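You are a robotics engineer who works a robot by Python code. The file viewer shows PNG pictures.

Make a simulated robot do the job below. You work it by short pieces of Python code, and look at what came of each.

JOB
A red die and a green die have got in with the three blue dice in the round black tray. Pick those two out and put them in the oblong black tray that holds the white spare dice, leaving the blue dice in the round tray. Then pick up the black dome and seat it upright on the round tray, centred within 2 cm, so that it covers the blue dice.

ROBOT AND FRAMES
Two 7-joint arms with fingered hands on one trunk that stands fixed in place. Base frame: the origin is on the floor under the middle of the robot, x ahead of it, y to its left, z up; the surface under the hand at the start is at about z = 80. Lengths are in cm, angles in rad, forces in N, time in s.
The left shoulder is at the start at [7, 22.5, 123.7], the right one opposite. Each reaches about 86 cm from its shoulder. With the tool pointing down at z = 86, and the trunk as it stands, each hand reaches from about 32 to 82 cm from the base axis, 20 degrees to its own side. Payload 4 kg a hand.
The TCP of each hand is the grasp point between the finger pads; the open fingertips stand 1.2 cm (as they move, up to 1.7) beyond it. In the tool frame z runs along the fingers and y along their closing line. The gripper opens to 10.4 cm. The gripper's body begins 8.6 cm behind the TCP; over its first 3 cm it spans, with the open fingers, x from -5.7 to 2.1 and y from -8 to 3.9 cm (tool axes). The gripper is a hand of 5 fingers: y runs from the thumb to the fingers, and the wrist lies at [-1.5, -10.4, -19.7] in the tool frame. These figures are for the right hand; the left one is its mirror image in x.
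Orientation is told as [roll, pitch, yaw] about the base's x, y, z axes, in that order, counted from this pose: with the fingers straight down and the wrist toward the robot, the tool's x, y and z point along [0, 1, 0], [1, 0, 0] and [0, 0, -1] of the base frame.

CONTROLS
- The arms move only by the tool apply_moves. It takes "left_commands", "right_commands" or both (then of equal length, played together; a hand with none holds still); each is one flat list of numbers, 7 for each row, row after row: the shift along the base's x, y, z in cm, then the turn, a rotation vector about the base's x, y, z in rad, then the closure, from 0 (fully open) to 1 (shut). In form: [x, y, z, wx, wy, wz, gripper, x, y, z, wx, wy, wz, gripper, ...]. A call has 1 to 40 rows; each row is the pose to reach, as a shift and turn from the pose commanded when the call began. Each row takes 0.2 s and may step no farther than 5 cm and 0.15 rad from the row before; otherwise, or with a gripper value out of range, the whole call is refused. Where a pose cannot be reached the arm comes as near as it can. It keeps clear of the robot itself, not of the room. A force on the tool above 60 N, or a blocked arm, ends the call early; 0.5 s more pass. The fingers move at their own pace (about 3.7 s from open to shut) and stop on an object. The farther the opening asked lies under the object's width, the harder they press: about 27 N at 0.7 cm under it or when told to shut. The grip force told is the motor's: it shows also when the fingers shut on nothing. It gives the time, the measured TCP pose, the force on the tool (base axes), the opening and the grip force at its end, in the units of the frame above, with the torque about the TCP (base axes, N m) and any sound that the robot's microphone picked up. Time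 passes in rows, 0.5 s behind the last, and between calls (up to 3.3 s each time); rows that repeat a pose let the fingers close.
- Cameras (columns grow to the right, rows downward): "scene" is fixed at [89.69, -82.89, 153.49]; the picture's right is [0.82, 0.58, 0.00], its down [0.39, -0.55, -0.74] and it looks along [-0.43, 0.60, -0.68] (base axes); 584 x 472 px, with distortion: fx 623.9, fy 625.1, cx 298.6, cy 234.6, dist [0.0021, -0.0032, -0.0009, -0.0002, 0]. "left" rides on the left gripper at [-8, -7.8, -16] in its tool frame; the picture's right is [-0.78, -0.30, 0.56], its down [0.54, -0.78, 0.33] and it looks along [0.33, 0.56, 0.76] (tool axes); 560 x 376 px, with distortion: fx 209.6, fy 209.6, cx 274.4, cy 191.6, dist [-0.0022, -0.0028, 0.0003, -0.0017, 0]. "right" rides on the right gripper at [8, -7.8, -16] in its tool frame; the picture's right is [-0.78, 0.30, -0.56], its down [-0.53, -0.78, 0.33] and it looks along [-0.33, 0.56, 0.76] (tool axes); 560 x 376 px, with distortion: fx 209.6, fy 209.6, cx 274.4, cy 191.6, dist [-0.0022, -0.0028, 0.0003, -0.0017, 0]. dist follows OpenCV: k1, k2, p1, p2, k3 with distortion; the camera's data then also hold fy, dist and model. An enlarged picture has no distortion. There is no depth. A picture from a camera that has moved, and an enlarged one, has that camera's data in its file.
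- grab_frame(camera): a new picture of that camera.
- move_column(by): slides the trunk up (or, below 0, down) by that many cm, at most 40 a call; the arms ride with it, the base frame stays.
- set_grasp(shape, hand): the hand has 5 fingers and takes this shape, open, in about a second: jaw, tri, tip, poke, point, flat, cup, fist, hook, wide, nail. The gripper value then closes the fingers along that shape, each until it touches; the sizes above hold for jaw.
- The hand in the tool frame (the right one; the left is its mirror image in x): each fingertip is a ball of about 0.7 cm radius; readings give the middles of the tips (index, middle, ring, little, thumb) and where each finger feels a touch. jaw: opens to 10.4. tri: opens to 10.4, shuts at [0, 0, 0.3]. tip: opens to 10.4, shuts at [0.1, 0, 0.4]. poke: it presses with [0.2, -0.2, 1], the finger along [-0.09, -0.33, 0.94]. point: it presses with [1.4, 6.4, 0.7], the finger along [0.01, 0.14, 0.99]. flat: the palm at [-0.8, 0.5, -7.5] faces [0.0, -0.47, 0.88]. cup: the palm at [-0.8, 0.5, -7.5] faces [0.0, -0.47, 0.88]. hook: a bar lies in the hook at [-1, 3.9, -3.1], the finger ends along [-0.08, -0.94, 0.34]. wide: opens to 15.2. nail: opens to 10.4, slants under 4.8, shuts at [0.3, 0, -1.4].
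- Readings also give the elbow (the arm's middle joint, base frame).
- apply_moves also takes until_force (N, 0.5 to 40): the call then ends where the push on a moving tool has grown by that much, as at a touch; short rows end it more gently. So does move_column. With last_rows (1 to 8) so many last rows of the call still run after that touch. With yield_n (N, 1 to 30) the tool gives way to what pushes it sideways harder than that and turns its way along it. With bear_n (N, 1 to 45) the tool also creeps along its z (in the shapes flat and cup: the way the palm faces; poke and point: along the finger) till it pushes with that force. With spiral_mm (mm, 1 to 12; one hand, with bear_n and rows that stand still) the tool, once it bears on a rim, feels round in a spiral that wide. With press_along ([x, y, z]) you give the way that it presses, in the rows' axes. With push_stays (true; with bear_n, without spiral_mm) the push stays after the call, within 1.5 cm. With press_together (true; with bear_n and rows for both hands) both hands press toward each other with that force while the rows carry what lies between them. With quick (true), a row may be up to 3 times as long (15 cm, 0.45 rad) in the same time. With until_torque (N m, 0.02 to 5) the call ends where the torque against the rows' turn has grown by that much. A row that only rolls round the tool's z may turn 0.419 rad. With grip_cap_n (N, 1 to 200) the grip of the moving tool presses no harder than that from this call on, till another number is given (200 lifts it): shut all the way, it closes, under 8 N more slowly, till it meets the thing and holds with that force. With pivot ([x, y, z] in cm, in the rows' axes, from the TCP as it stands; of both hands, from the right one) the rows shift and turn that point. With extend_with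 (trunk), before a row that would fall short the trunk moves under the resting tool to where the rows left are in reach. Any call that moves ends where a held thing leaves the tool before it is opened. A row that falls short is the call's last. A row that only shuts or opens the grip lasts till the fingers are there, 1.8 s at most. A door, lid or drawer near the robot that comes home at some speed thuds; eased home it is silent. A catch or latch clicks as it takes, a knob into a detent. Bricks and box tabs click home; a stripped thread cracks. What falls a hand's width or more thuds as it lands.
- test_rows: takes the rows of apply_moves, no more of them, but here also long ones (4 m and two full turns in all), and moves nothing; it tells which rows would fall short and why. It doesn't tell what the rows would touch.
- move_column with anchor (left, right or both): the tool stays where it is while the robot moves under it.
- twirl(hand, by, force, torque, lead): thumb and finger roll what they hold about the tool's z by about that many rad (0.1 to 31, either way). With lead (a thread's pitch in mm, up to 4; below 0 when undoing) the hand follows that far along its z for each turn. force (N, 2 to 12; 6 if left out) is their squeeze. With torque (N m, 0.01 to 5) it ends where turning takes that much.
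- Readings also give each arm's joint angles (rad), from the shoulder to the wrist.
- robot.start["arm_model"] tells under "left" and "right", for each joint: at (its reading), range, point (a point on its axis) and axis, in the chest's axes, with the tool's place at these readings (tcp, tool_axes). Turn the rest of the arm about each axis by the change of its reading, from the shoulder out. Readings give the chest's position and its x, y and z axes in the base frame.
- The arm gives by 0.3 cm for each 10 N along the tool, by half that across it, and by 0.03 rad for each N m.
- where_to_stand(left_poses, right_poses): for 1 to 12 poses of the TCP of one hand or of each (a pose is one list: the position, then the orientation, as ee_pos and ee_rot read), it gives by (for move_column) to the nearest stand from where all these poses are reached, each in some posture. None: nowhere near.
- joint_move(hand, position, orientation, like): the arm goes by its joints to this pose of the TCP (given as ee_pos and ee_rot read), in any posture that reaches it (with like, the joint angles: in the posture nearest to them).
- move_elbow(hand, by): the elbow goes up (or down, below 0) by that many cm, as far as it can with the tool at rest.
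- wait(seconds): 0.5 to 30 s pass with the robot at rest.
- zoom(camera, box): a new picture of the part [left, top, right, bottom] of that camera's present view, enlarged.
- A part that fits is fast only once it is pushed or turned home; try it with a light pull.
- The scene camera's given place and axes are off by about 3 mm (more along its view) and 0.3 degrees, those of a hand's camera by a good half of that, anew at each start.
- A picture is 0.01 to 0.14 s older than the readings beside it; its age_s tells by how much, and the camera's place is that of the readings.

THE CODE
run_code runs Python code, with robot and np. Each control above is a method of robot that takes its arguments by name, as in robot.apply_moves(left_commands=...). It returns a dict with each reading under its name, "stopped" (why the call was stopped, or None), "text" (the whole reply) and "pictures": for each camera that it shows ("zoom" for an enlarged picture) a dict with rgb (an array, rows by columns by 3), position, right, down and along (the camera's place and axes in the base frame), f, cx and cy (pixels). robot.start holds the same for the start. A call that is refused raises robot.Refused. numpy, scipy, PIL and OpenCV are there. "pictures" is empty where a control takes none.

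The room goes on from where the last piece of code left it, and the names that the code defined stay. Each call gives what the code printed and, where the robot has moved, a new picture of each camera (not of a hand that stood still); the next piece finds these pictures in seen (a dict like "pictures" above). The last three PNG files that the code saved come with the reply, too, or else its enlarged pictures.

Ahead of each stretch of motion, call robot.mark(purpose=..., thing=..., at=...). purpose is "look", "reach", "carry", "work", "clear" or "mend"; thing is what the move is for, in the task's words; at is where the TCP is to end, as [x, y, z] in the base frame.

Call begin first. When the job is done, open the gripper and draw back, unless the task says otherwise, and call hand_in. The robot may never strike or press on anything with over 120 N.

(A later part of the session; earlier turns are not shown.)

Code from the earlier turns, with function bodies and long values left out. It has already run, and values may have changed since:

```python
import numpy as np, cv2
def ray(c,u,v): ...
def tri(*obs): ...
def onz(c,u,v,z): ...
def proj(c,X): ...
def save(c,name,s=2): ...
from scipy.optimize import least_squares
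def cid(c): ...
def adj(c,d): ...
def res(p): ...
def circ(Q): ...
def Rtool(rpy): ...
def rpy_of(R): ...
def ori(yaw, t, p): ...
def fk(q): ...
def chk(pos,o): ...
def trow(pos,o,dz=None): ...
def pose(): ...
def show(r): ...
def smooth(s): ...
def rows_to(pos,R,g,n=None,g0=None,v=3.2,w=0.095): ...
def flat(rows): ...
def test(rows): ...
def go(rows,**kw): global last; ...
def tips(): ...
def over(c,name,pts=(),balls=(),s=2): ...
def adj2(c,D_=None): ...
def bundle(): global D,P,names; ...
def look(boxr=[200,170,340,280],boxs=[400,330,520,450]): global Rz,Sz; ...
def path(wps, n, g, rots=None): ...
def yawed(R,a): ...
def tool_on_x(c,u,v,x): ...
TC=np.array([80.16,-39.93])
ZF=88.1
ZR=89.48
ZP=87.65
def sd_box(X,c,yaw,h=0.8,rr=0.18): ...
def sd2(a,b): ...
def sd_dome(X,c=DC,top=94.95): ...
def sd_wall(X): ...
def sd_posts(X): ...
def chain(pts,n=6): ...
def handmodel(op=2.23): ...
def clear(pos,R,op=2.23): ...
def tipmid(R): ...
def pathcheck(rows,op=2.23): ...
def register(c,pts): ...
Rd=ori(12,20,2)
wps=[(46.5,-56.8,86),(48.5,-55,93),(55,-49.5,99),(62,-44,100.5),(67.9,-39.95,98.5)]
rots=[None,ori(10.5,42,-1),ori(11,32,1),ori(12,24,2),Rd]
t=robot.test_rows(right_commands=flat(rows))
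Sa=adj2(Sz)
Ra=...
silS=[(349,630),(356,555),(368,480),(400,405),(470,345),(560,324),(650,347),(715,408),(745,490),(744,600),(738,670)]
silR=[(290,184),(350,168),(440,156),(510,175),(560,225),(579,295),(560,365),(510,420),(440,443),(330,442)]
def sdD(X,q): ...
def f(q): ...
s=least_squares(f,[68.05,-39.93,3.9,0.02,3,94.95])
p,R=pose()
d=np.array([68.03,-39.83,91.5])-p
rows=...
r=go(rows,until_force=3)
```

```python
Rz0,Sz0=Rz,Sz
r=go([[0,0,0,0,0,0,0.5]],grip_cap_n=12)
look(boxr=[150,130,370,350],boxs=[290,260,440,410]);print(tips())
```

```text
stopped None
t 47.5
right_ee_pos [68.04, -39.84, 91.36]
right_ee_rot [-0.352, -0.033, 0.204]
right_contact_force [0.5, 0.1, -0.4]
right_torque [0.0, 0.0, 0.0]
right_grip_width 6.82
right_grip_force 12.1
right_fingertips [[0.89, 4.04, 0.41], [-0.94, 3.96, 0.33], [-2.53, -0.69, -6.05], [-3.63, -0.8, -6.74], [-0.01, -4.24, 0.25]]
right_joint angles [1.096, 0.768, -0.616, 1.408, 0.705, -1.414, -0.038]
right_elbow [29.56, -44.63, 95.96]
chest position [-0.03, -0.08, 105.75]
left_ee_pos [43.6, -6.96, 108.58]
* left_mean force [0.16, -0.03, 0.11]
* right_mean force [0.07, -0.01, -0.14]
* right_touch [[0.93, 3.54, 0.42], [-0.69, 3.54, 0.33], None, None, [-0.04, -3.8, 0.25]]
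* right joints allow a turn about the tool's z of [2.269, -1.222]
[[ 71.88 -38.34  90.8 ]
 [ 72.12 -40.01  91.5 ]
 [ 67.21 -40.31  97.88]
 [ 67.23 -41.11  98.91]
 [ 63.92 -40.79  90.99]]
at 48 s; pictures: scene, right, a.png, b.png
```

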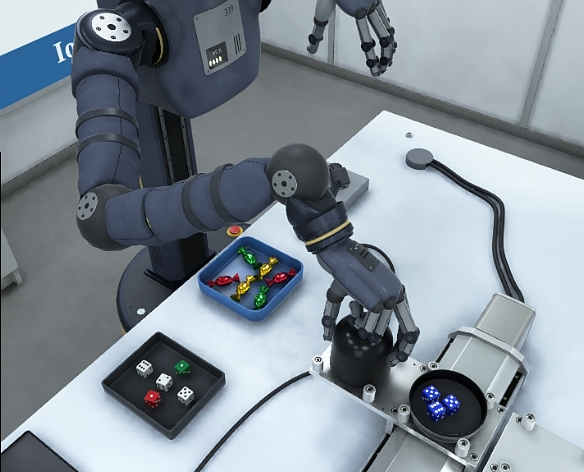

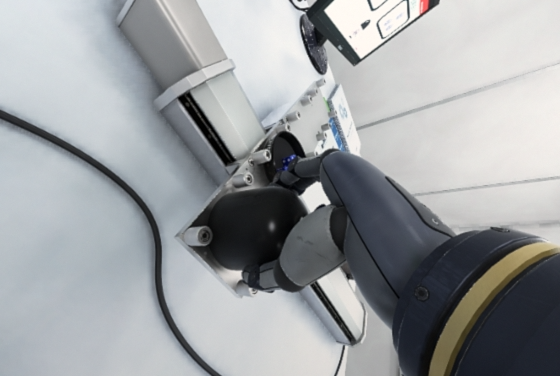

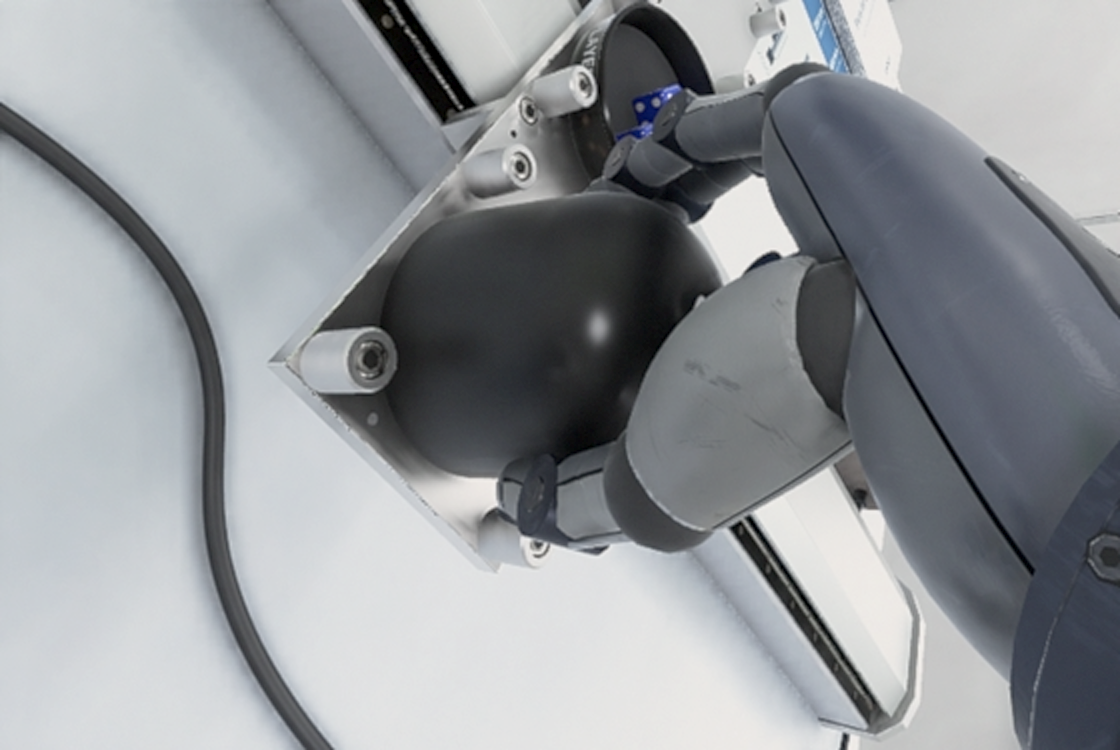

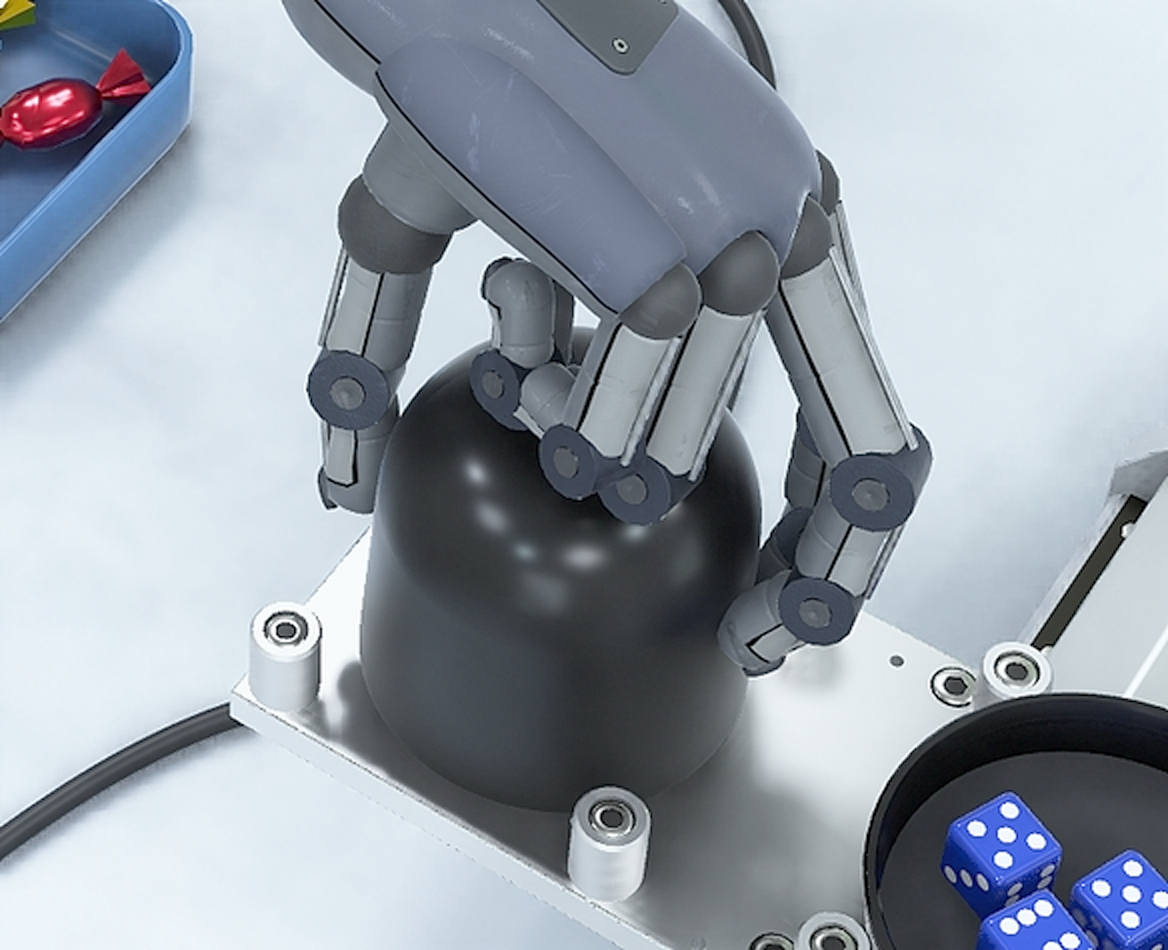

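```python
p,R=pose();pg0=p.copy()
robot.mark(purpose='carry',thing='black dome',at=[float(p[0]+11.88),float(p[1]-0.1),float(p[2]+0.45)])
rows=path([p+[0,0,2.2],p+[1.8,0,4.0],p+[6,-.05,4.3],p+[10.5,-.1,3.9],p+[11.88,-.1,3.2]],14,0.5)
t=robot.test_rows(right_commands=flat(rows));print(t['text'])
if 'every row is in reach' in t['text']:
    r=go(rows)
    look(boxr=[160,160,340,320],boxs=[385,310,525,455]);print(tips())
```

```text
max step 1.58 0.0
every row is in reach
right fingertips at the last pose, as now bent (base frame): [[83.8, -38.4, 94.1], [84.0, -40.1, 94.7], [79.1, -40.4, 101.2], [79.1, -41.3, 102.2], [75.7, -41.0, 94.3]]
stopped None
t 50.7
right_ee_pos [79.92, -39.89, 94.73]
right_ee_rot [-0.352, -0.033, 0.204]
right_contact_force [-0.3, 0.2, -0.4]
right_torque [-0.04, -0.04, 0.02]
right_grip_width 6.81
right_grip_force 12.3
right_fingertips [[0.89, 4.04, 0.41], [-0.94, 3.96, 0.33], [-2.54, -0.51, -6.53], [-3.72, -0.68, -7.08], [-0.01, -4.24, 0.25]]
right_joint angles [1.508, 0.382, -0.681, 0.485, 0.634, -1.134, -0.37]
right_elbow [38.38, -33.7, 105.34]
chest position [-0.02, -0.06, 105.75]
left_ee_pos [43.61, -6.95, 108.58]
* right_touch [[0.9, 3.59, 0.42], [-0.71, 3.57, 0.32], None, None, [0.04, -3.81, 0.37]]
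* right joints allow a turn about the tool's z of [1.047, 0.0]
[[ 83.76 -38.39  94.17]
 [ 84.   -40.06  94.87]
 [ 79.22 -40.17 101.71]
 [ 79.21 -41.11 102.63]
 [ 75.8  -40.84  94.36]]
at 51 s; pictures: scene, right, a.png, b.png
```

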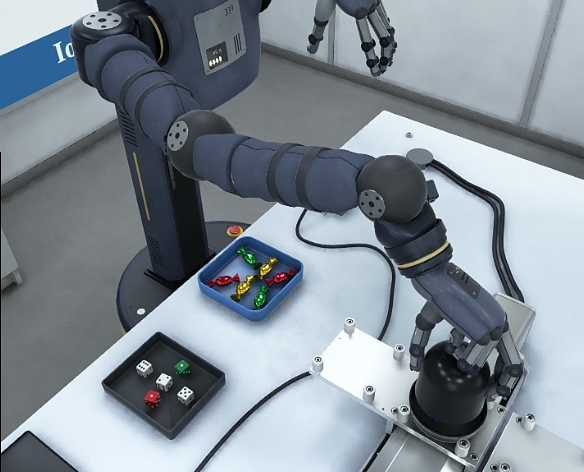

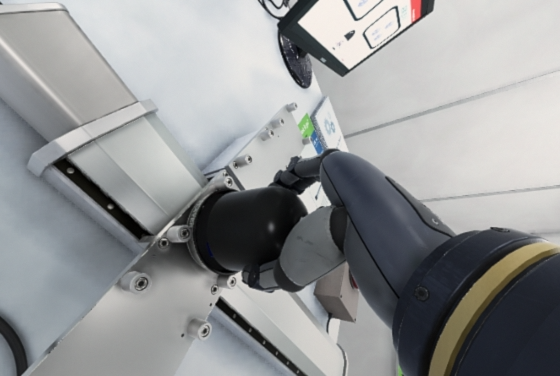

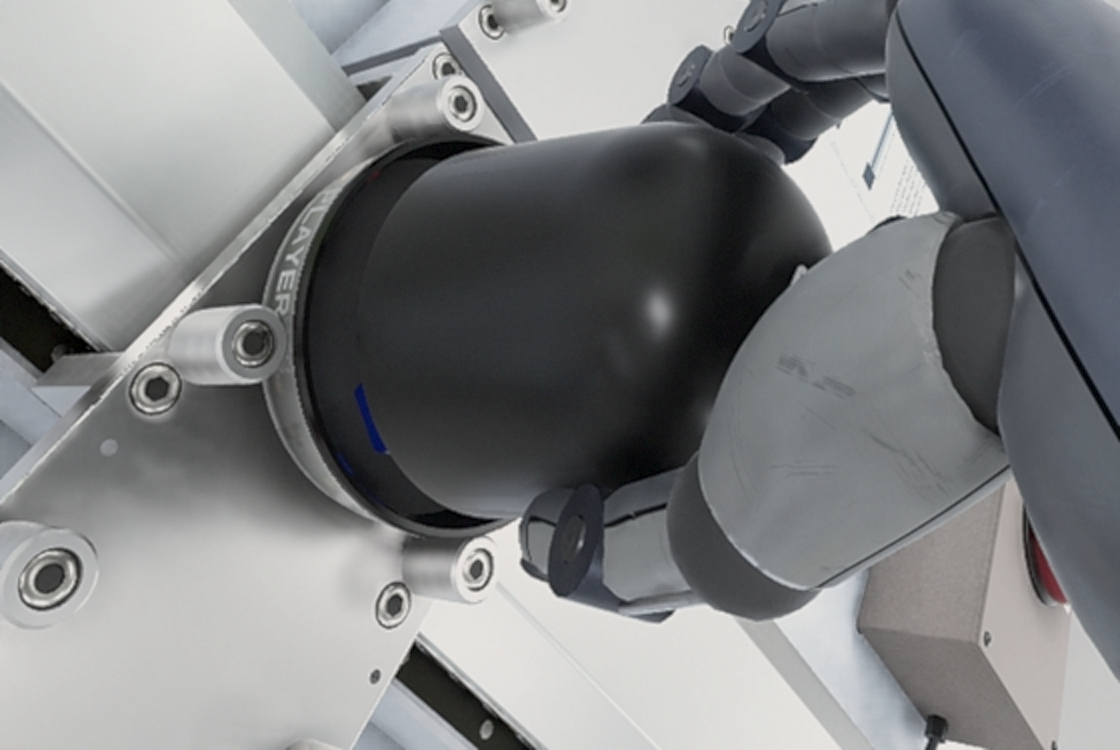

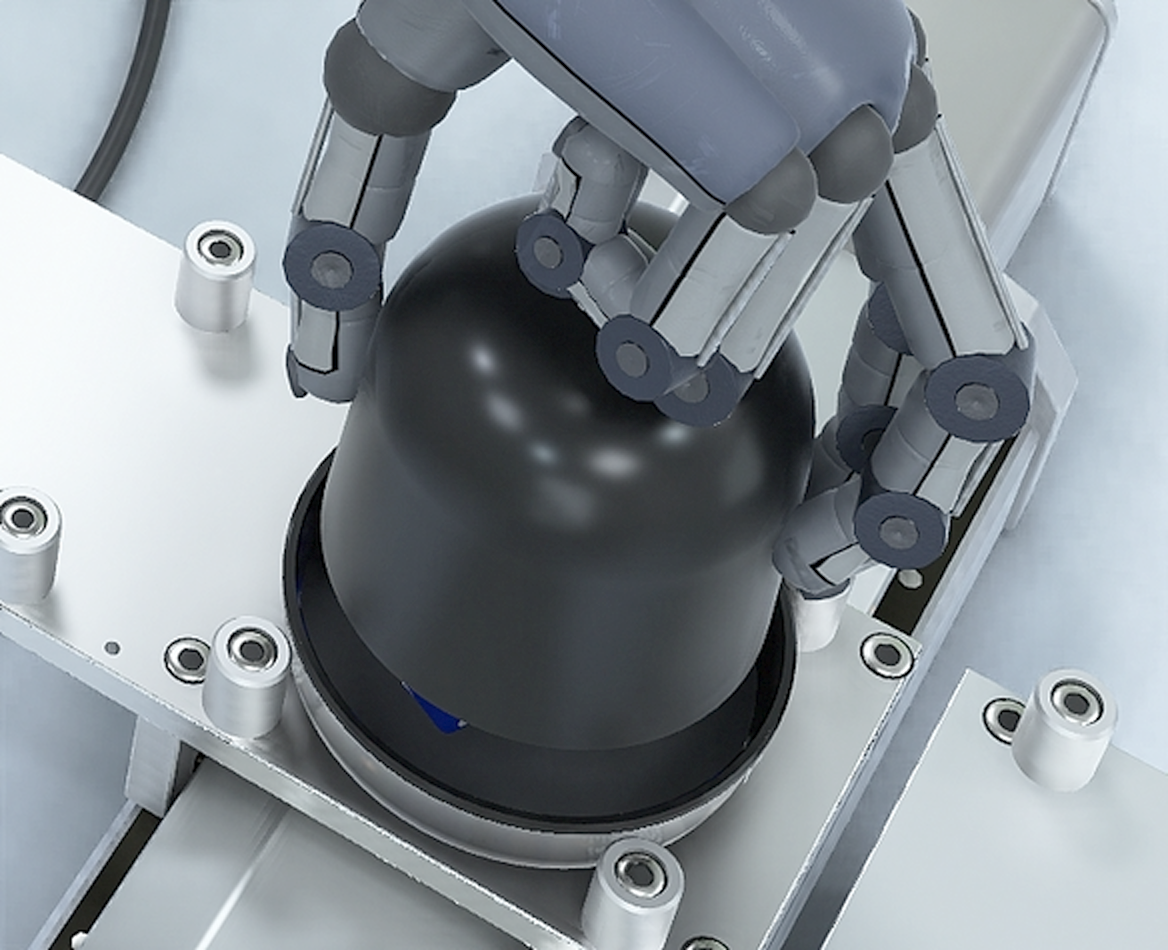

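```python
Sa=adj2(Sz)
Ra=register(Rz,{'pb':(49,578),'pc':(254,342),'pf':(478,568),'pd':(461,103)})
bS=[(321,530),(340,605),(403,681),(467,722),(530,742),(600,749),(670,738),(730,697),(760,650)]
bR=[(455,155),(415,181),(378,235),(357,315),(362,383),(388,452),(430,496),(470,514)]
def fitrim(views,x0):
    def f(q):
        n=np.array([q[3],q[4],1.]);n/=np.linalg.norm(n);out=[]
        for c,pts in views:
            for u,v in pts:
                o,d=ray(c,u/2,v/2);X=o+d*((q[:3]-o)@n)/(d@n);out.append(np.linalg.norm(X-q[:3])-q[5])
        return np.r_[out,(q[5]-3.9)*.5,q[3:5]*.3]
    s=least_squares(f,x0);print(np.round(s.x,3).tolist(),s.fun);return s.x
q=fitrim([(Sa,bS),(Ra,bR)],[80.16,-39.93,91,0,0,3.9])
tS=[(283,570),(310,478),(305,675),(380,765),(480,818),(580,832),(700,808),(770,735),(796,650)]
tR=[(293,340),(312,245),(370,162),(440,133),(312,440),(370,508),(450,537)]
print(circ(np.array([onz(Sa,u/2,v/2,ZR) for u,v in tS])),circ(np.array([onz(Ra,u/2,v/2,ZR) for u,v in tR])))
```

```text
reg [-0.145, -0.006, 0.065, 0.002, 0.001, 0.001] [ 0.68  0.54 -0.57 -0.2  -0.74  0.23  0.48 -0.73]
[80.049, -39.871, 90.795, -0.004, 0.03, 3.929] [-0.02  0.   -0.02 -0.   -0.02 -0.    0.05  0.   -0.02  0.01 -0.   -0.03
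 -0.    0.    0.03  0.01  0.    0.01 -0.    0.01]
(array([ 80.17, -40.03]), np.float64(4.51), np.float64(0.033)) (array([ 80.06, -39.83]), np.float64(4.44), np.float64(0.028))
at 51 s; pictures: none, as the robot has not moved
```

```python
rows=[[0.1*a,-0.14*a,z,0.02*a,0,0,0.5] for a,z in [(.5,-.4),(1,-.85),(1,-1.25),(1,-1.6),(1,-1.95),(1,-2.25),(1,-2.5),(1,-2.65),(1,-2.8),(1,-2.92),(1,-3.04)]]
r=go(rows,until_force=3)
look(boxr=[160,160,340,320],boxs=[385,310,525,455]);print(tips())
```

```text
stopped stopped in row 11 (right hand): the force on the tool changed by as much as was asked; the commanded pose now lies on the row's line, as far along as the tool got
t 53.5
right_ee_pos [79.95, -40.14, 91.96]
right_ee_rot [-0.331, -0.041, 0.203]
right_contact_force [0.7, 0.1, 1.3]
right_torque [-0.06, 0.08, 0.02]
right_grip_width 6.79
right_grip_force 12.1
right_fingertips [[0.89, 4.04, 0.41], [-0.94, 3.96, 0.33], [-2.54, -0.51, -6.53], [-3.7, -0.48, -7.03], [-0.01, -4.24, 0.25]]
right_joint angles [1.456, 0.396, -0.663, 0.501, 0.642, -1.098, -0.367]
right_elbow [37.74, -34.23, 103.75]
chest position [-0.06, -0.07, 105.75]
left_ee_pos [43.57, -6.96, 108.59]
* right_touch [[0.89, 3.57, 0.38], [-0.68, 3.61, 0.4], None, None, [0.0, -3.84, 0.34]]
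* right joints allow a turn about the tool's z of [1.047, -0.175]
* stopped in row 11 (right hand) the force on the tool changed by as much as was asked; the commanded pose now lies on the row's line, as far along as the tool got
[[ 83.79 -38.63  91.45]
 [ 84.03 -40.32  92.12]
 [ 79.23 -40.57  98.93]
 [ 79.41 -41.49  99.78]
 [ 75.83 -41.08  91.55]]
at 54 s; pictures: scene, right, a.png, b.png
```

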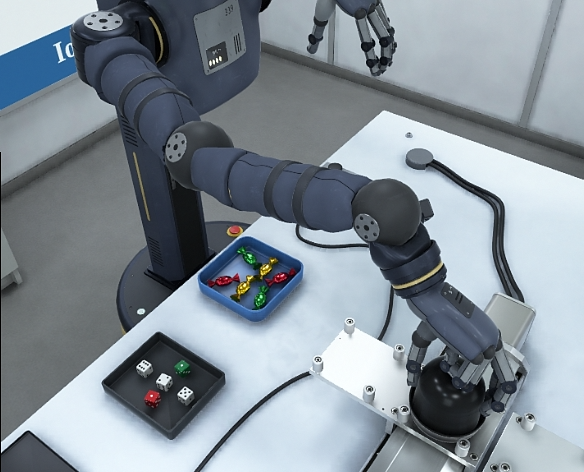

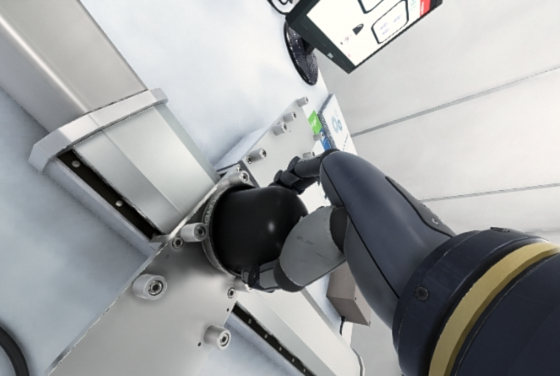

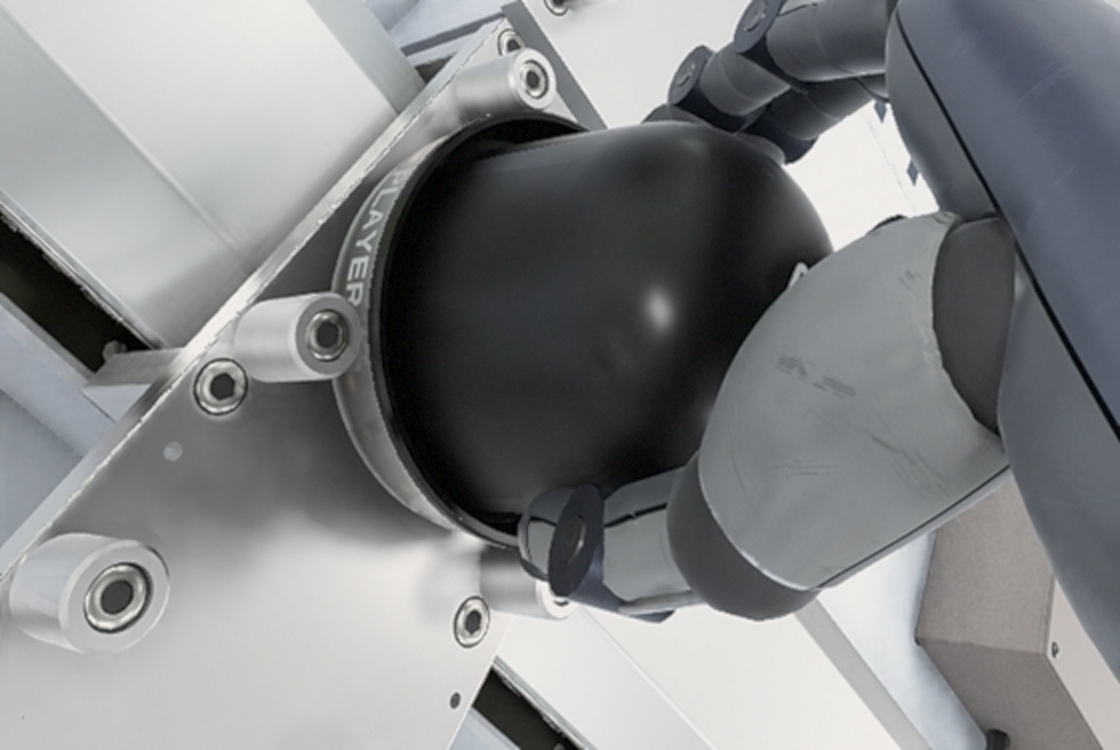

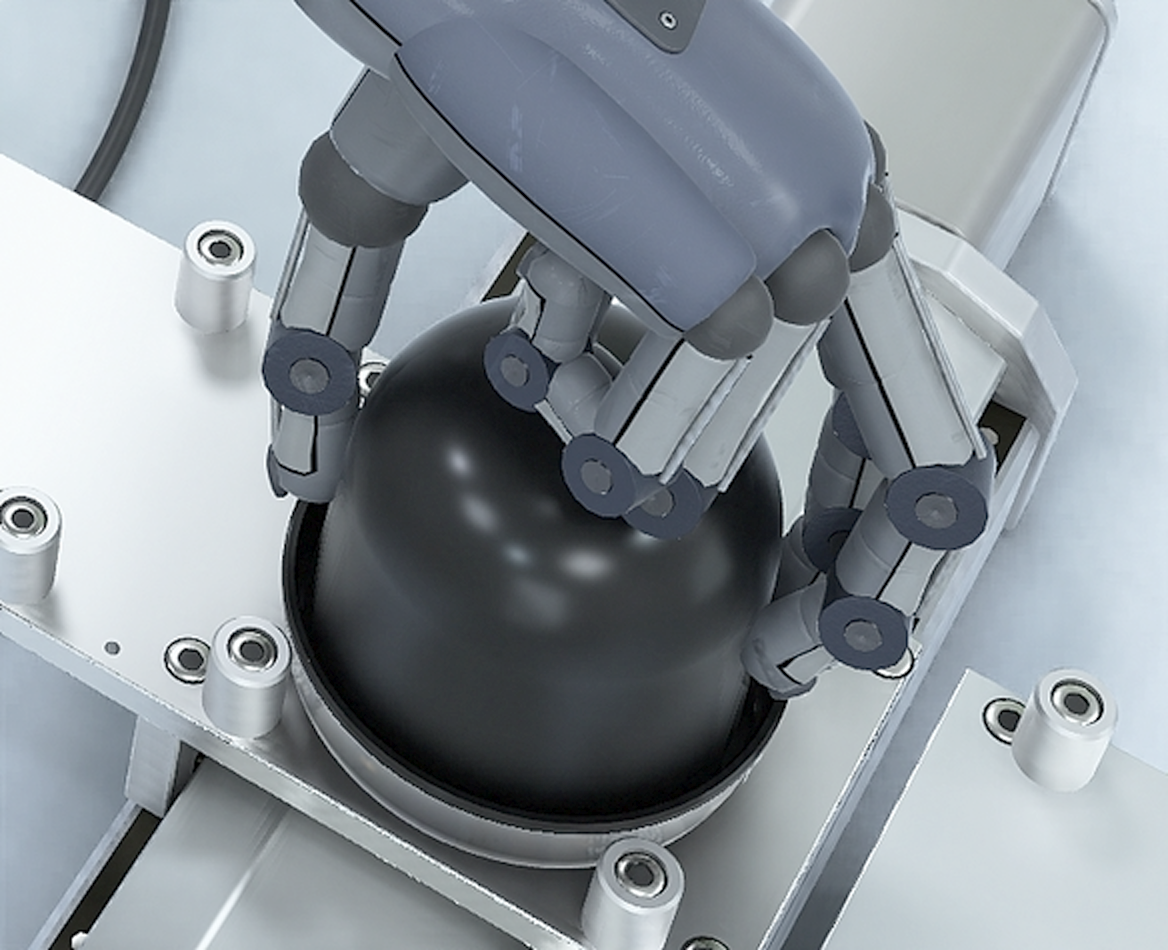

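```python
robot.mark(purpose='clear',thing='black dome',at=[62,-41,104])
p,R=pose()
wps=[p+[-.1,0.1,3.5],p+[-1.2,0.2,7.5],(72,-40.3,102.8),(62,-41,104)]
rots=[ori(12,19,3.5),ori(12,19,7),ori(10,16,7),ori(8,12,5)]
rows=path(wps,13,0.0,rots)
rows=np.vstack([[0,0,0,0,0,0,0.0],rows])
t=robot.test_rows(right_commands=flat(rows));print(t['text'])
if 'every row is in reach' in t['text']:
    r=go(rows)
    look(boxr=[190,110,310,220],boxs=[385,330,515,460])
    Z10=robot.zoom(camera='scene',box=[85,320,245,450])['pictures']['zoom'];over(Z10,'c.png')
```

```text
max step 2.94 0.035
every row is in reach
right fingertips at the last pose, as now bent (base frame): [[66.0, -39.6, 103.8], [66.2, -41.4, 104.1], [61.2, -42.2, 110.8], [61.2, -43.3, 111.7], [57.9, -41.7, 103.4]]
stopped None
t 57.7
right_ee_pos [62.02, -40.99, 103.81]
right_ee_rot [-0.205, -0.086, 0.14]
right_contact_force [-0.5, 0.4, -0.3]
right_torque [-0.03, 0.01, 0.03]
right_grip_width 10.36
right_grip_force 0.0
right_fingertips [[0.86, 5.81, 0.24], [-0.98, 5.89, 0.41], [-2.53, -0.74, -5.55], [-3.62, -0.88, -6.08], [-0.05, -5.91, 0.17]]
right_joint angles [1.244, 0.834, -0.443, 1.522, 0.859, -1.703, 0.017]
right_elbow [29.44, -46.48, 100.23]
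chest position [-0.06, -0.09, 105.73]
left_ee_pos [43.57, -6.97, 108.6]
* right joints allow a turn about the tool's z of [2.443, -1.396]
at 58 s; pictures: scene, right, a.png, b.png, c.png
```

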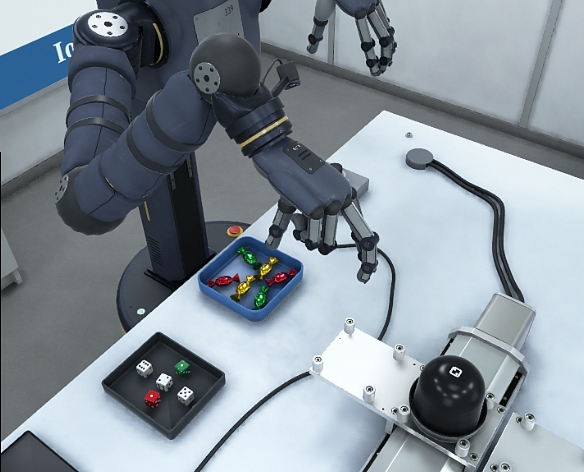

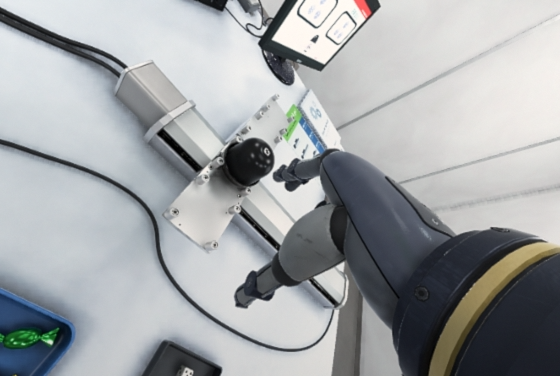

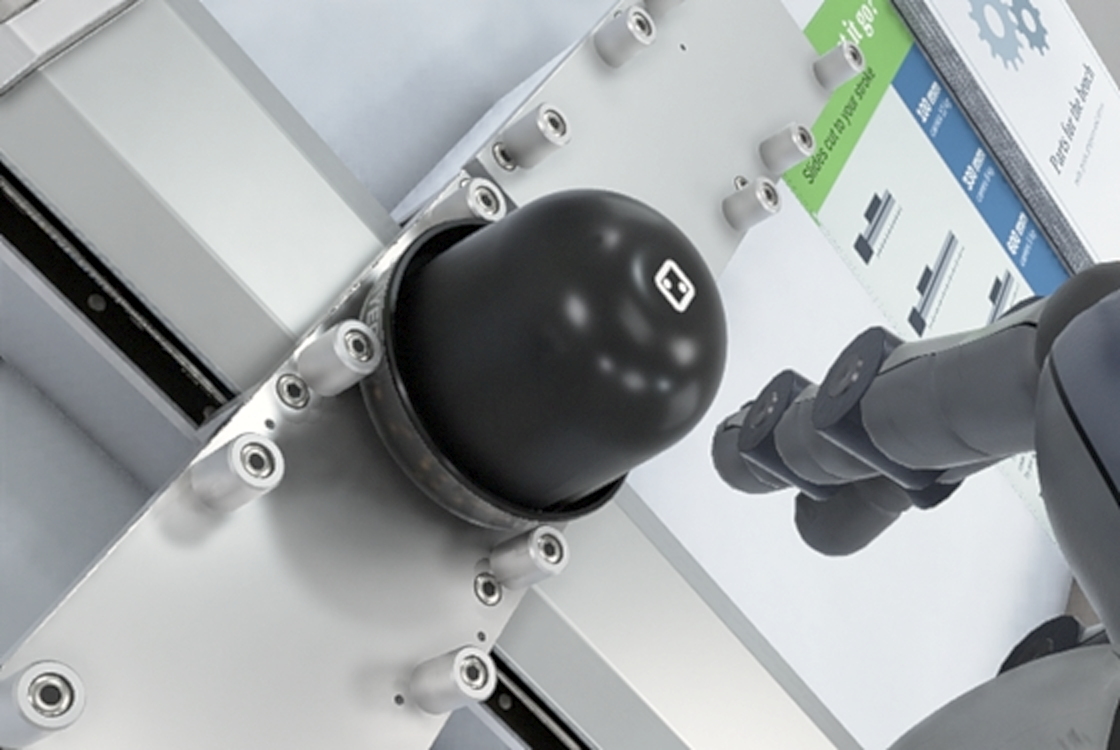

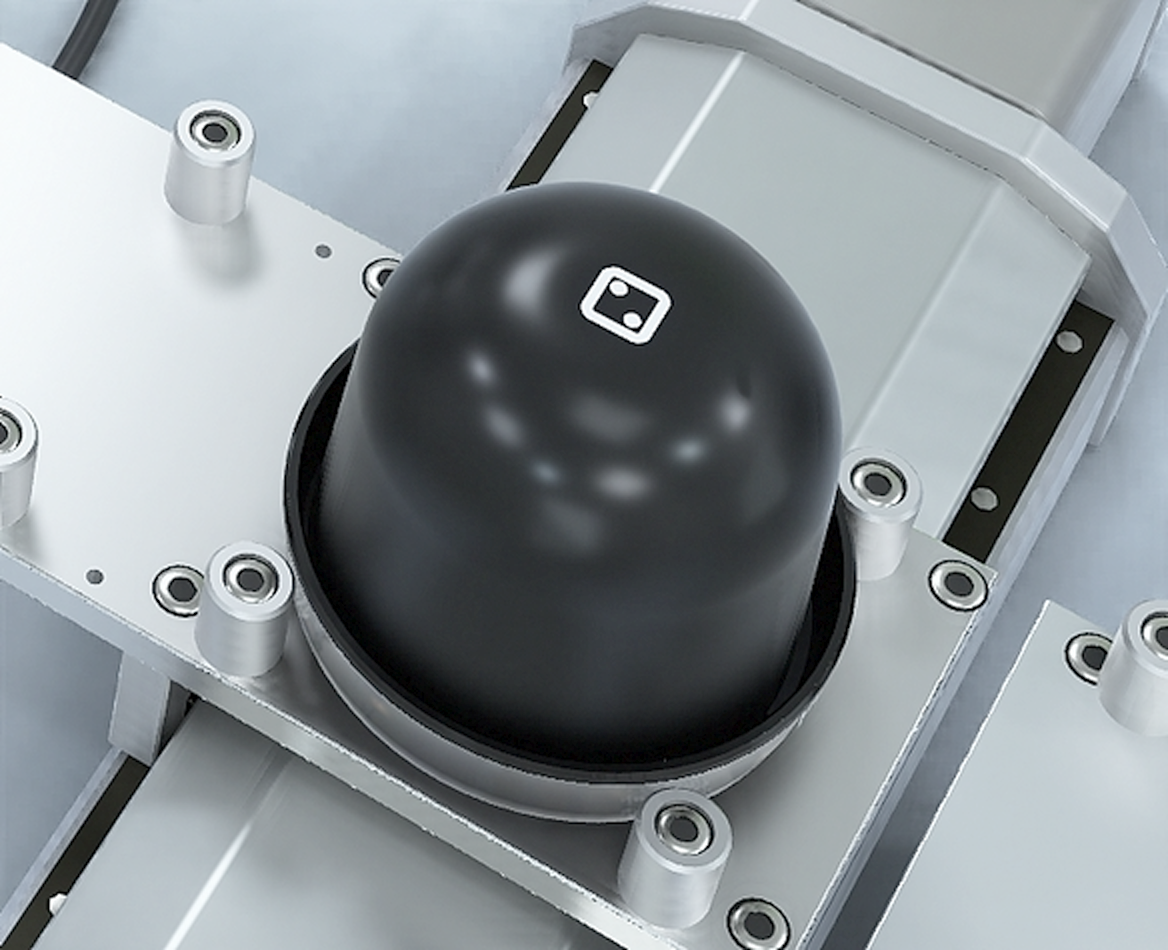

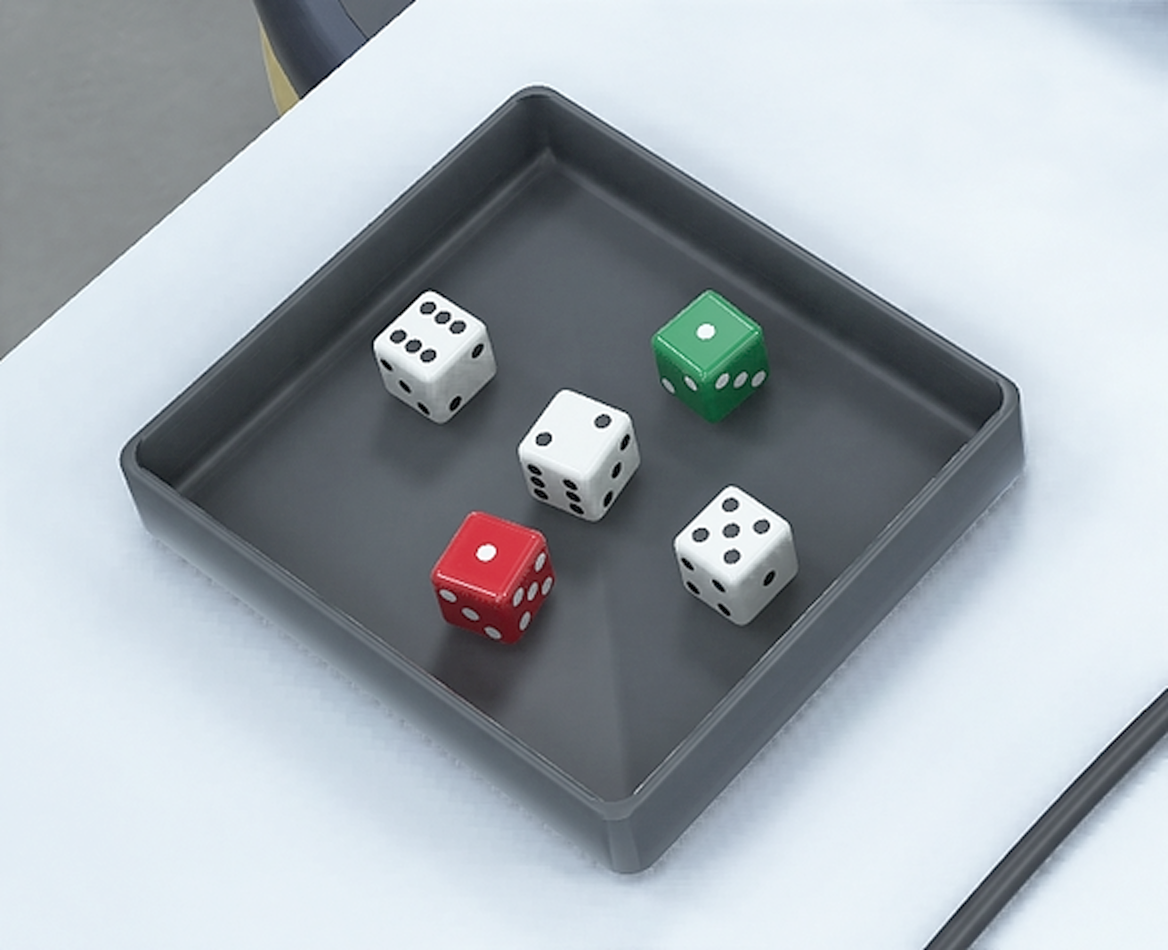

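```python
Sa=adj2(Sz)
Ra=register(Rz,{'pb':(257,461),'pc':(358,346),'pf':(548,549),'pd':(487,200),'pg':(51,694)})
X,e=tri((Sa,626/2,305/2),(Ra,675/2,286/2));print(X,e,'offset',np.linalg.norm(X[:2]-TC),'base z',X[2]-(94.94-ZP),'floor',ZF)
```

```text
reg [-0.164, 0.041, 0.058, -0.0, 0.001, 0.003] [ 0.15 -0.12 -0.24 -0.29  0.33 -0.08 -0.08 -0.06 -0.16  0.49]
[ 80.13 -40.03  95.5 ] [0.0, 0.0] offset 0.10621129176575547 base z 88.21053240755248 floor 88.1
at 58 s; pictures: none, as the robot has not moved
```

Request:
hand_in()

```text
Handed in.
```

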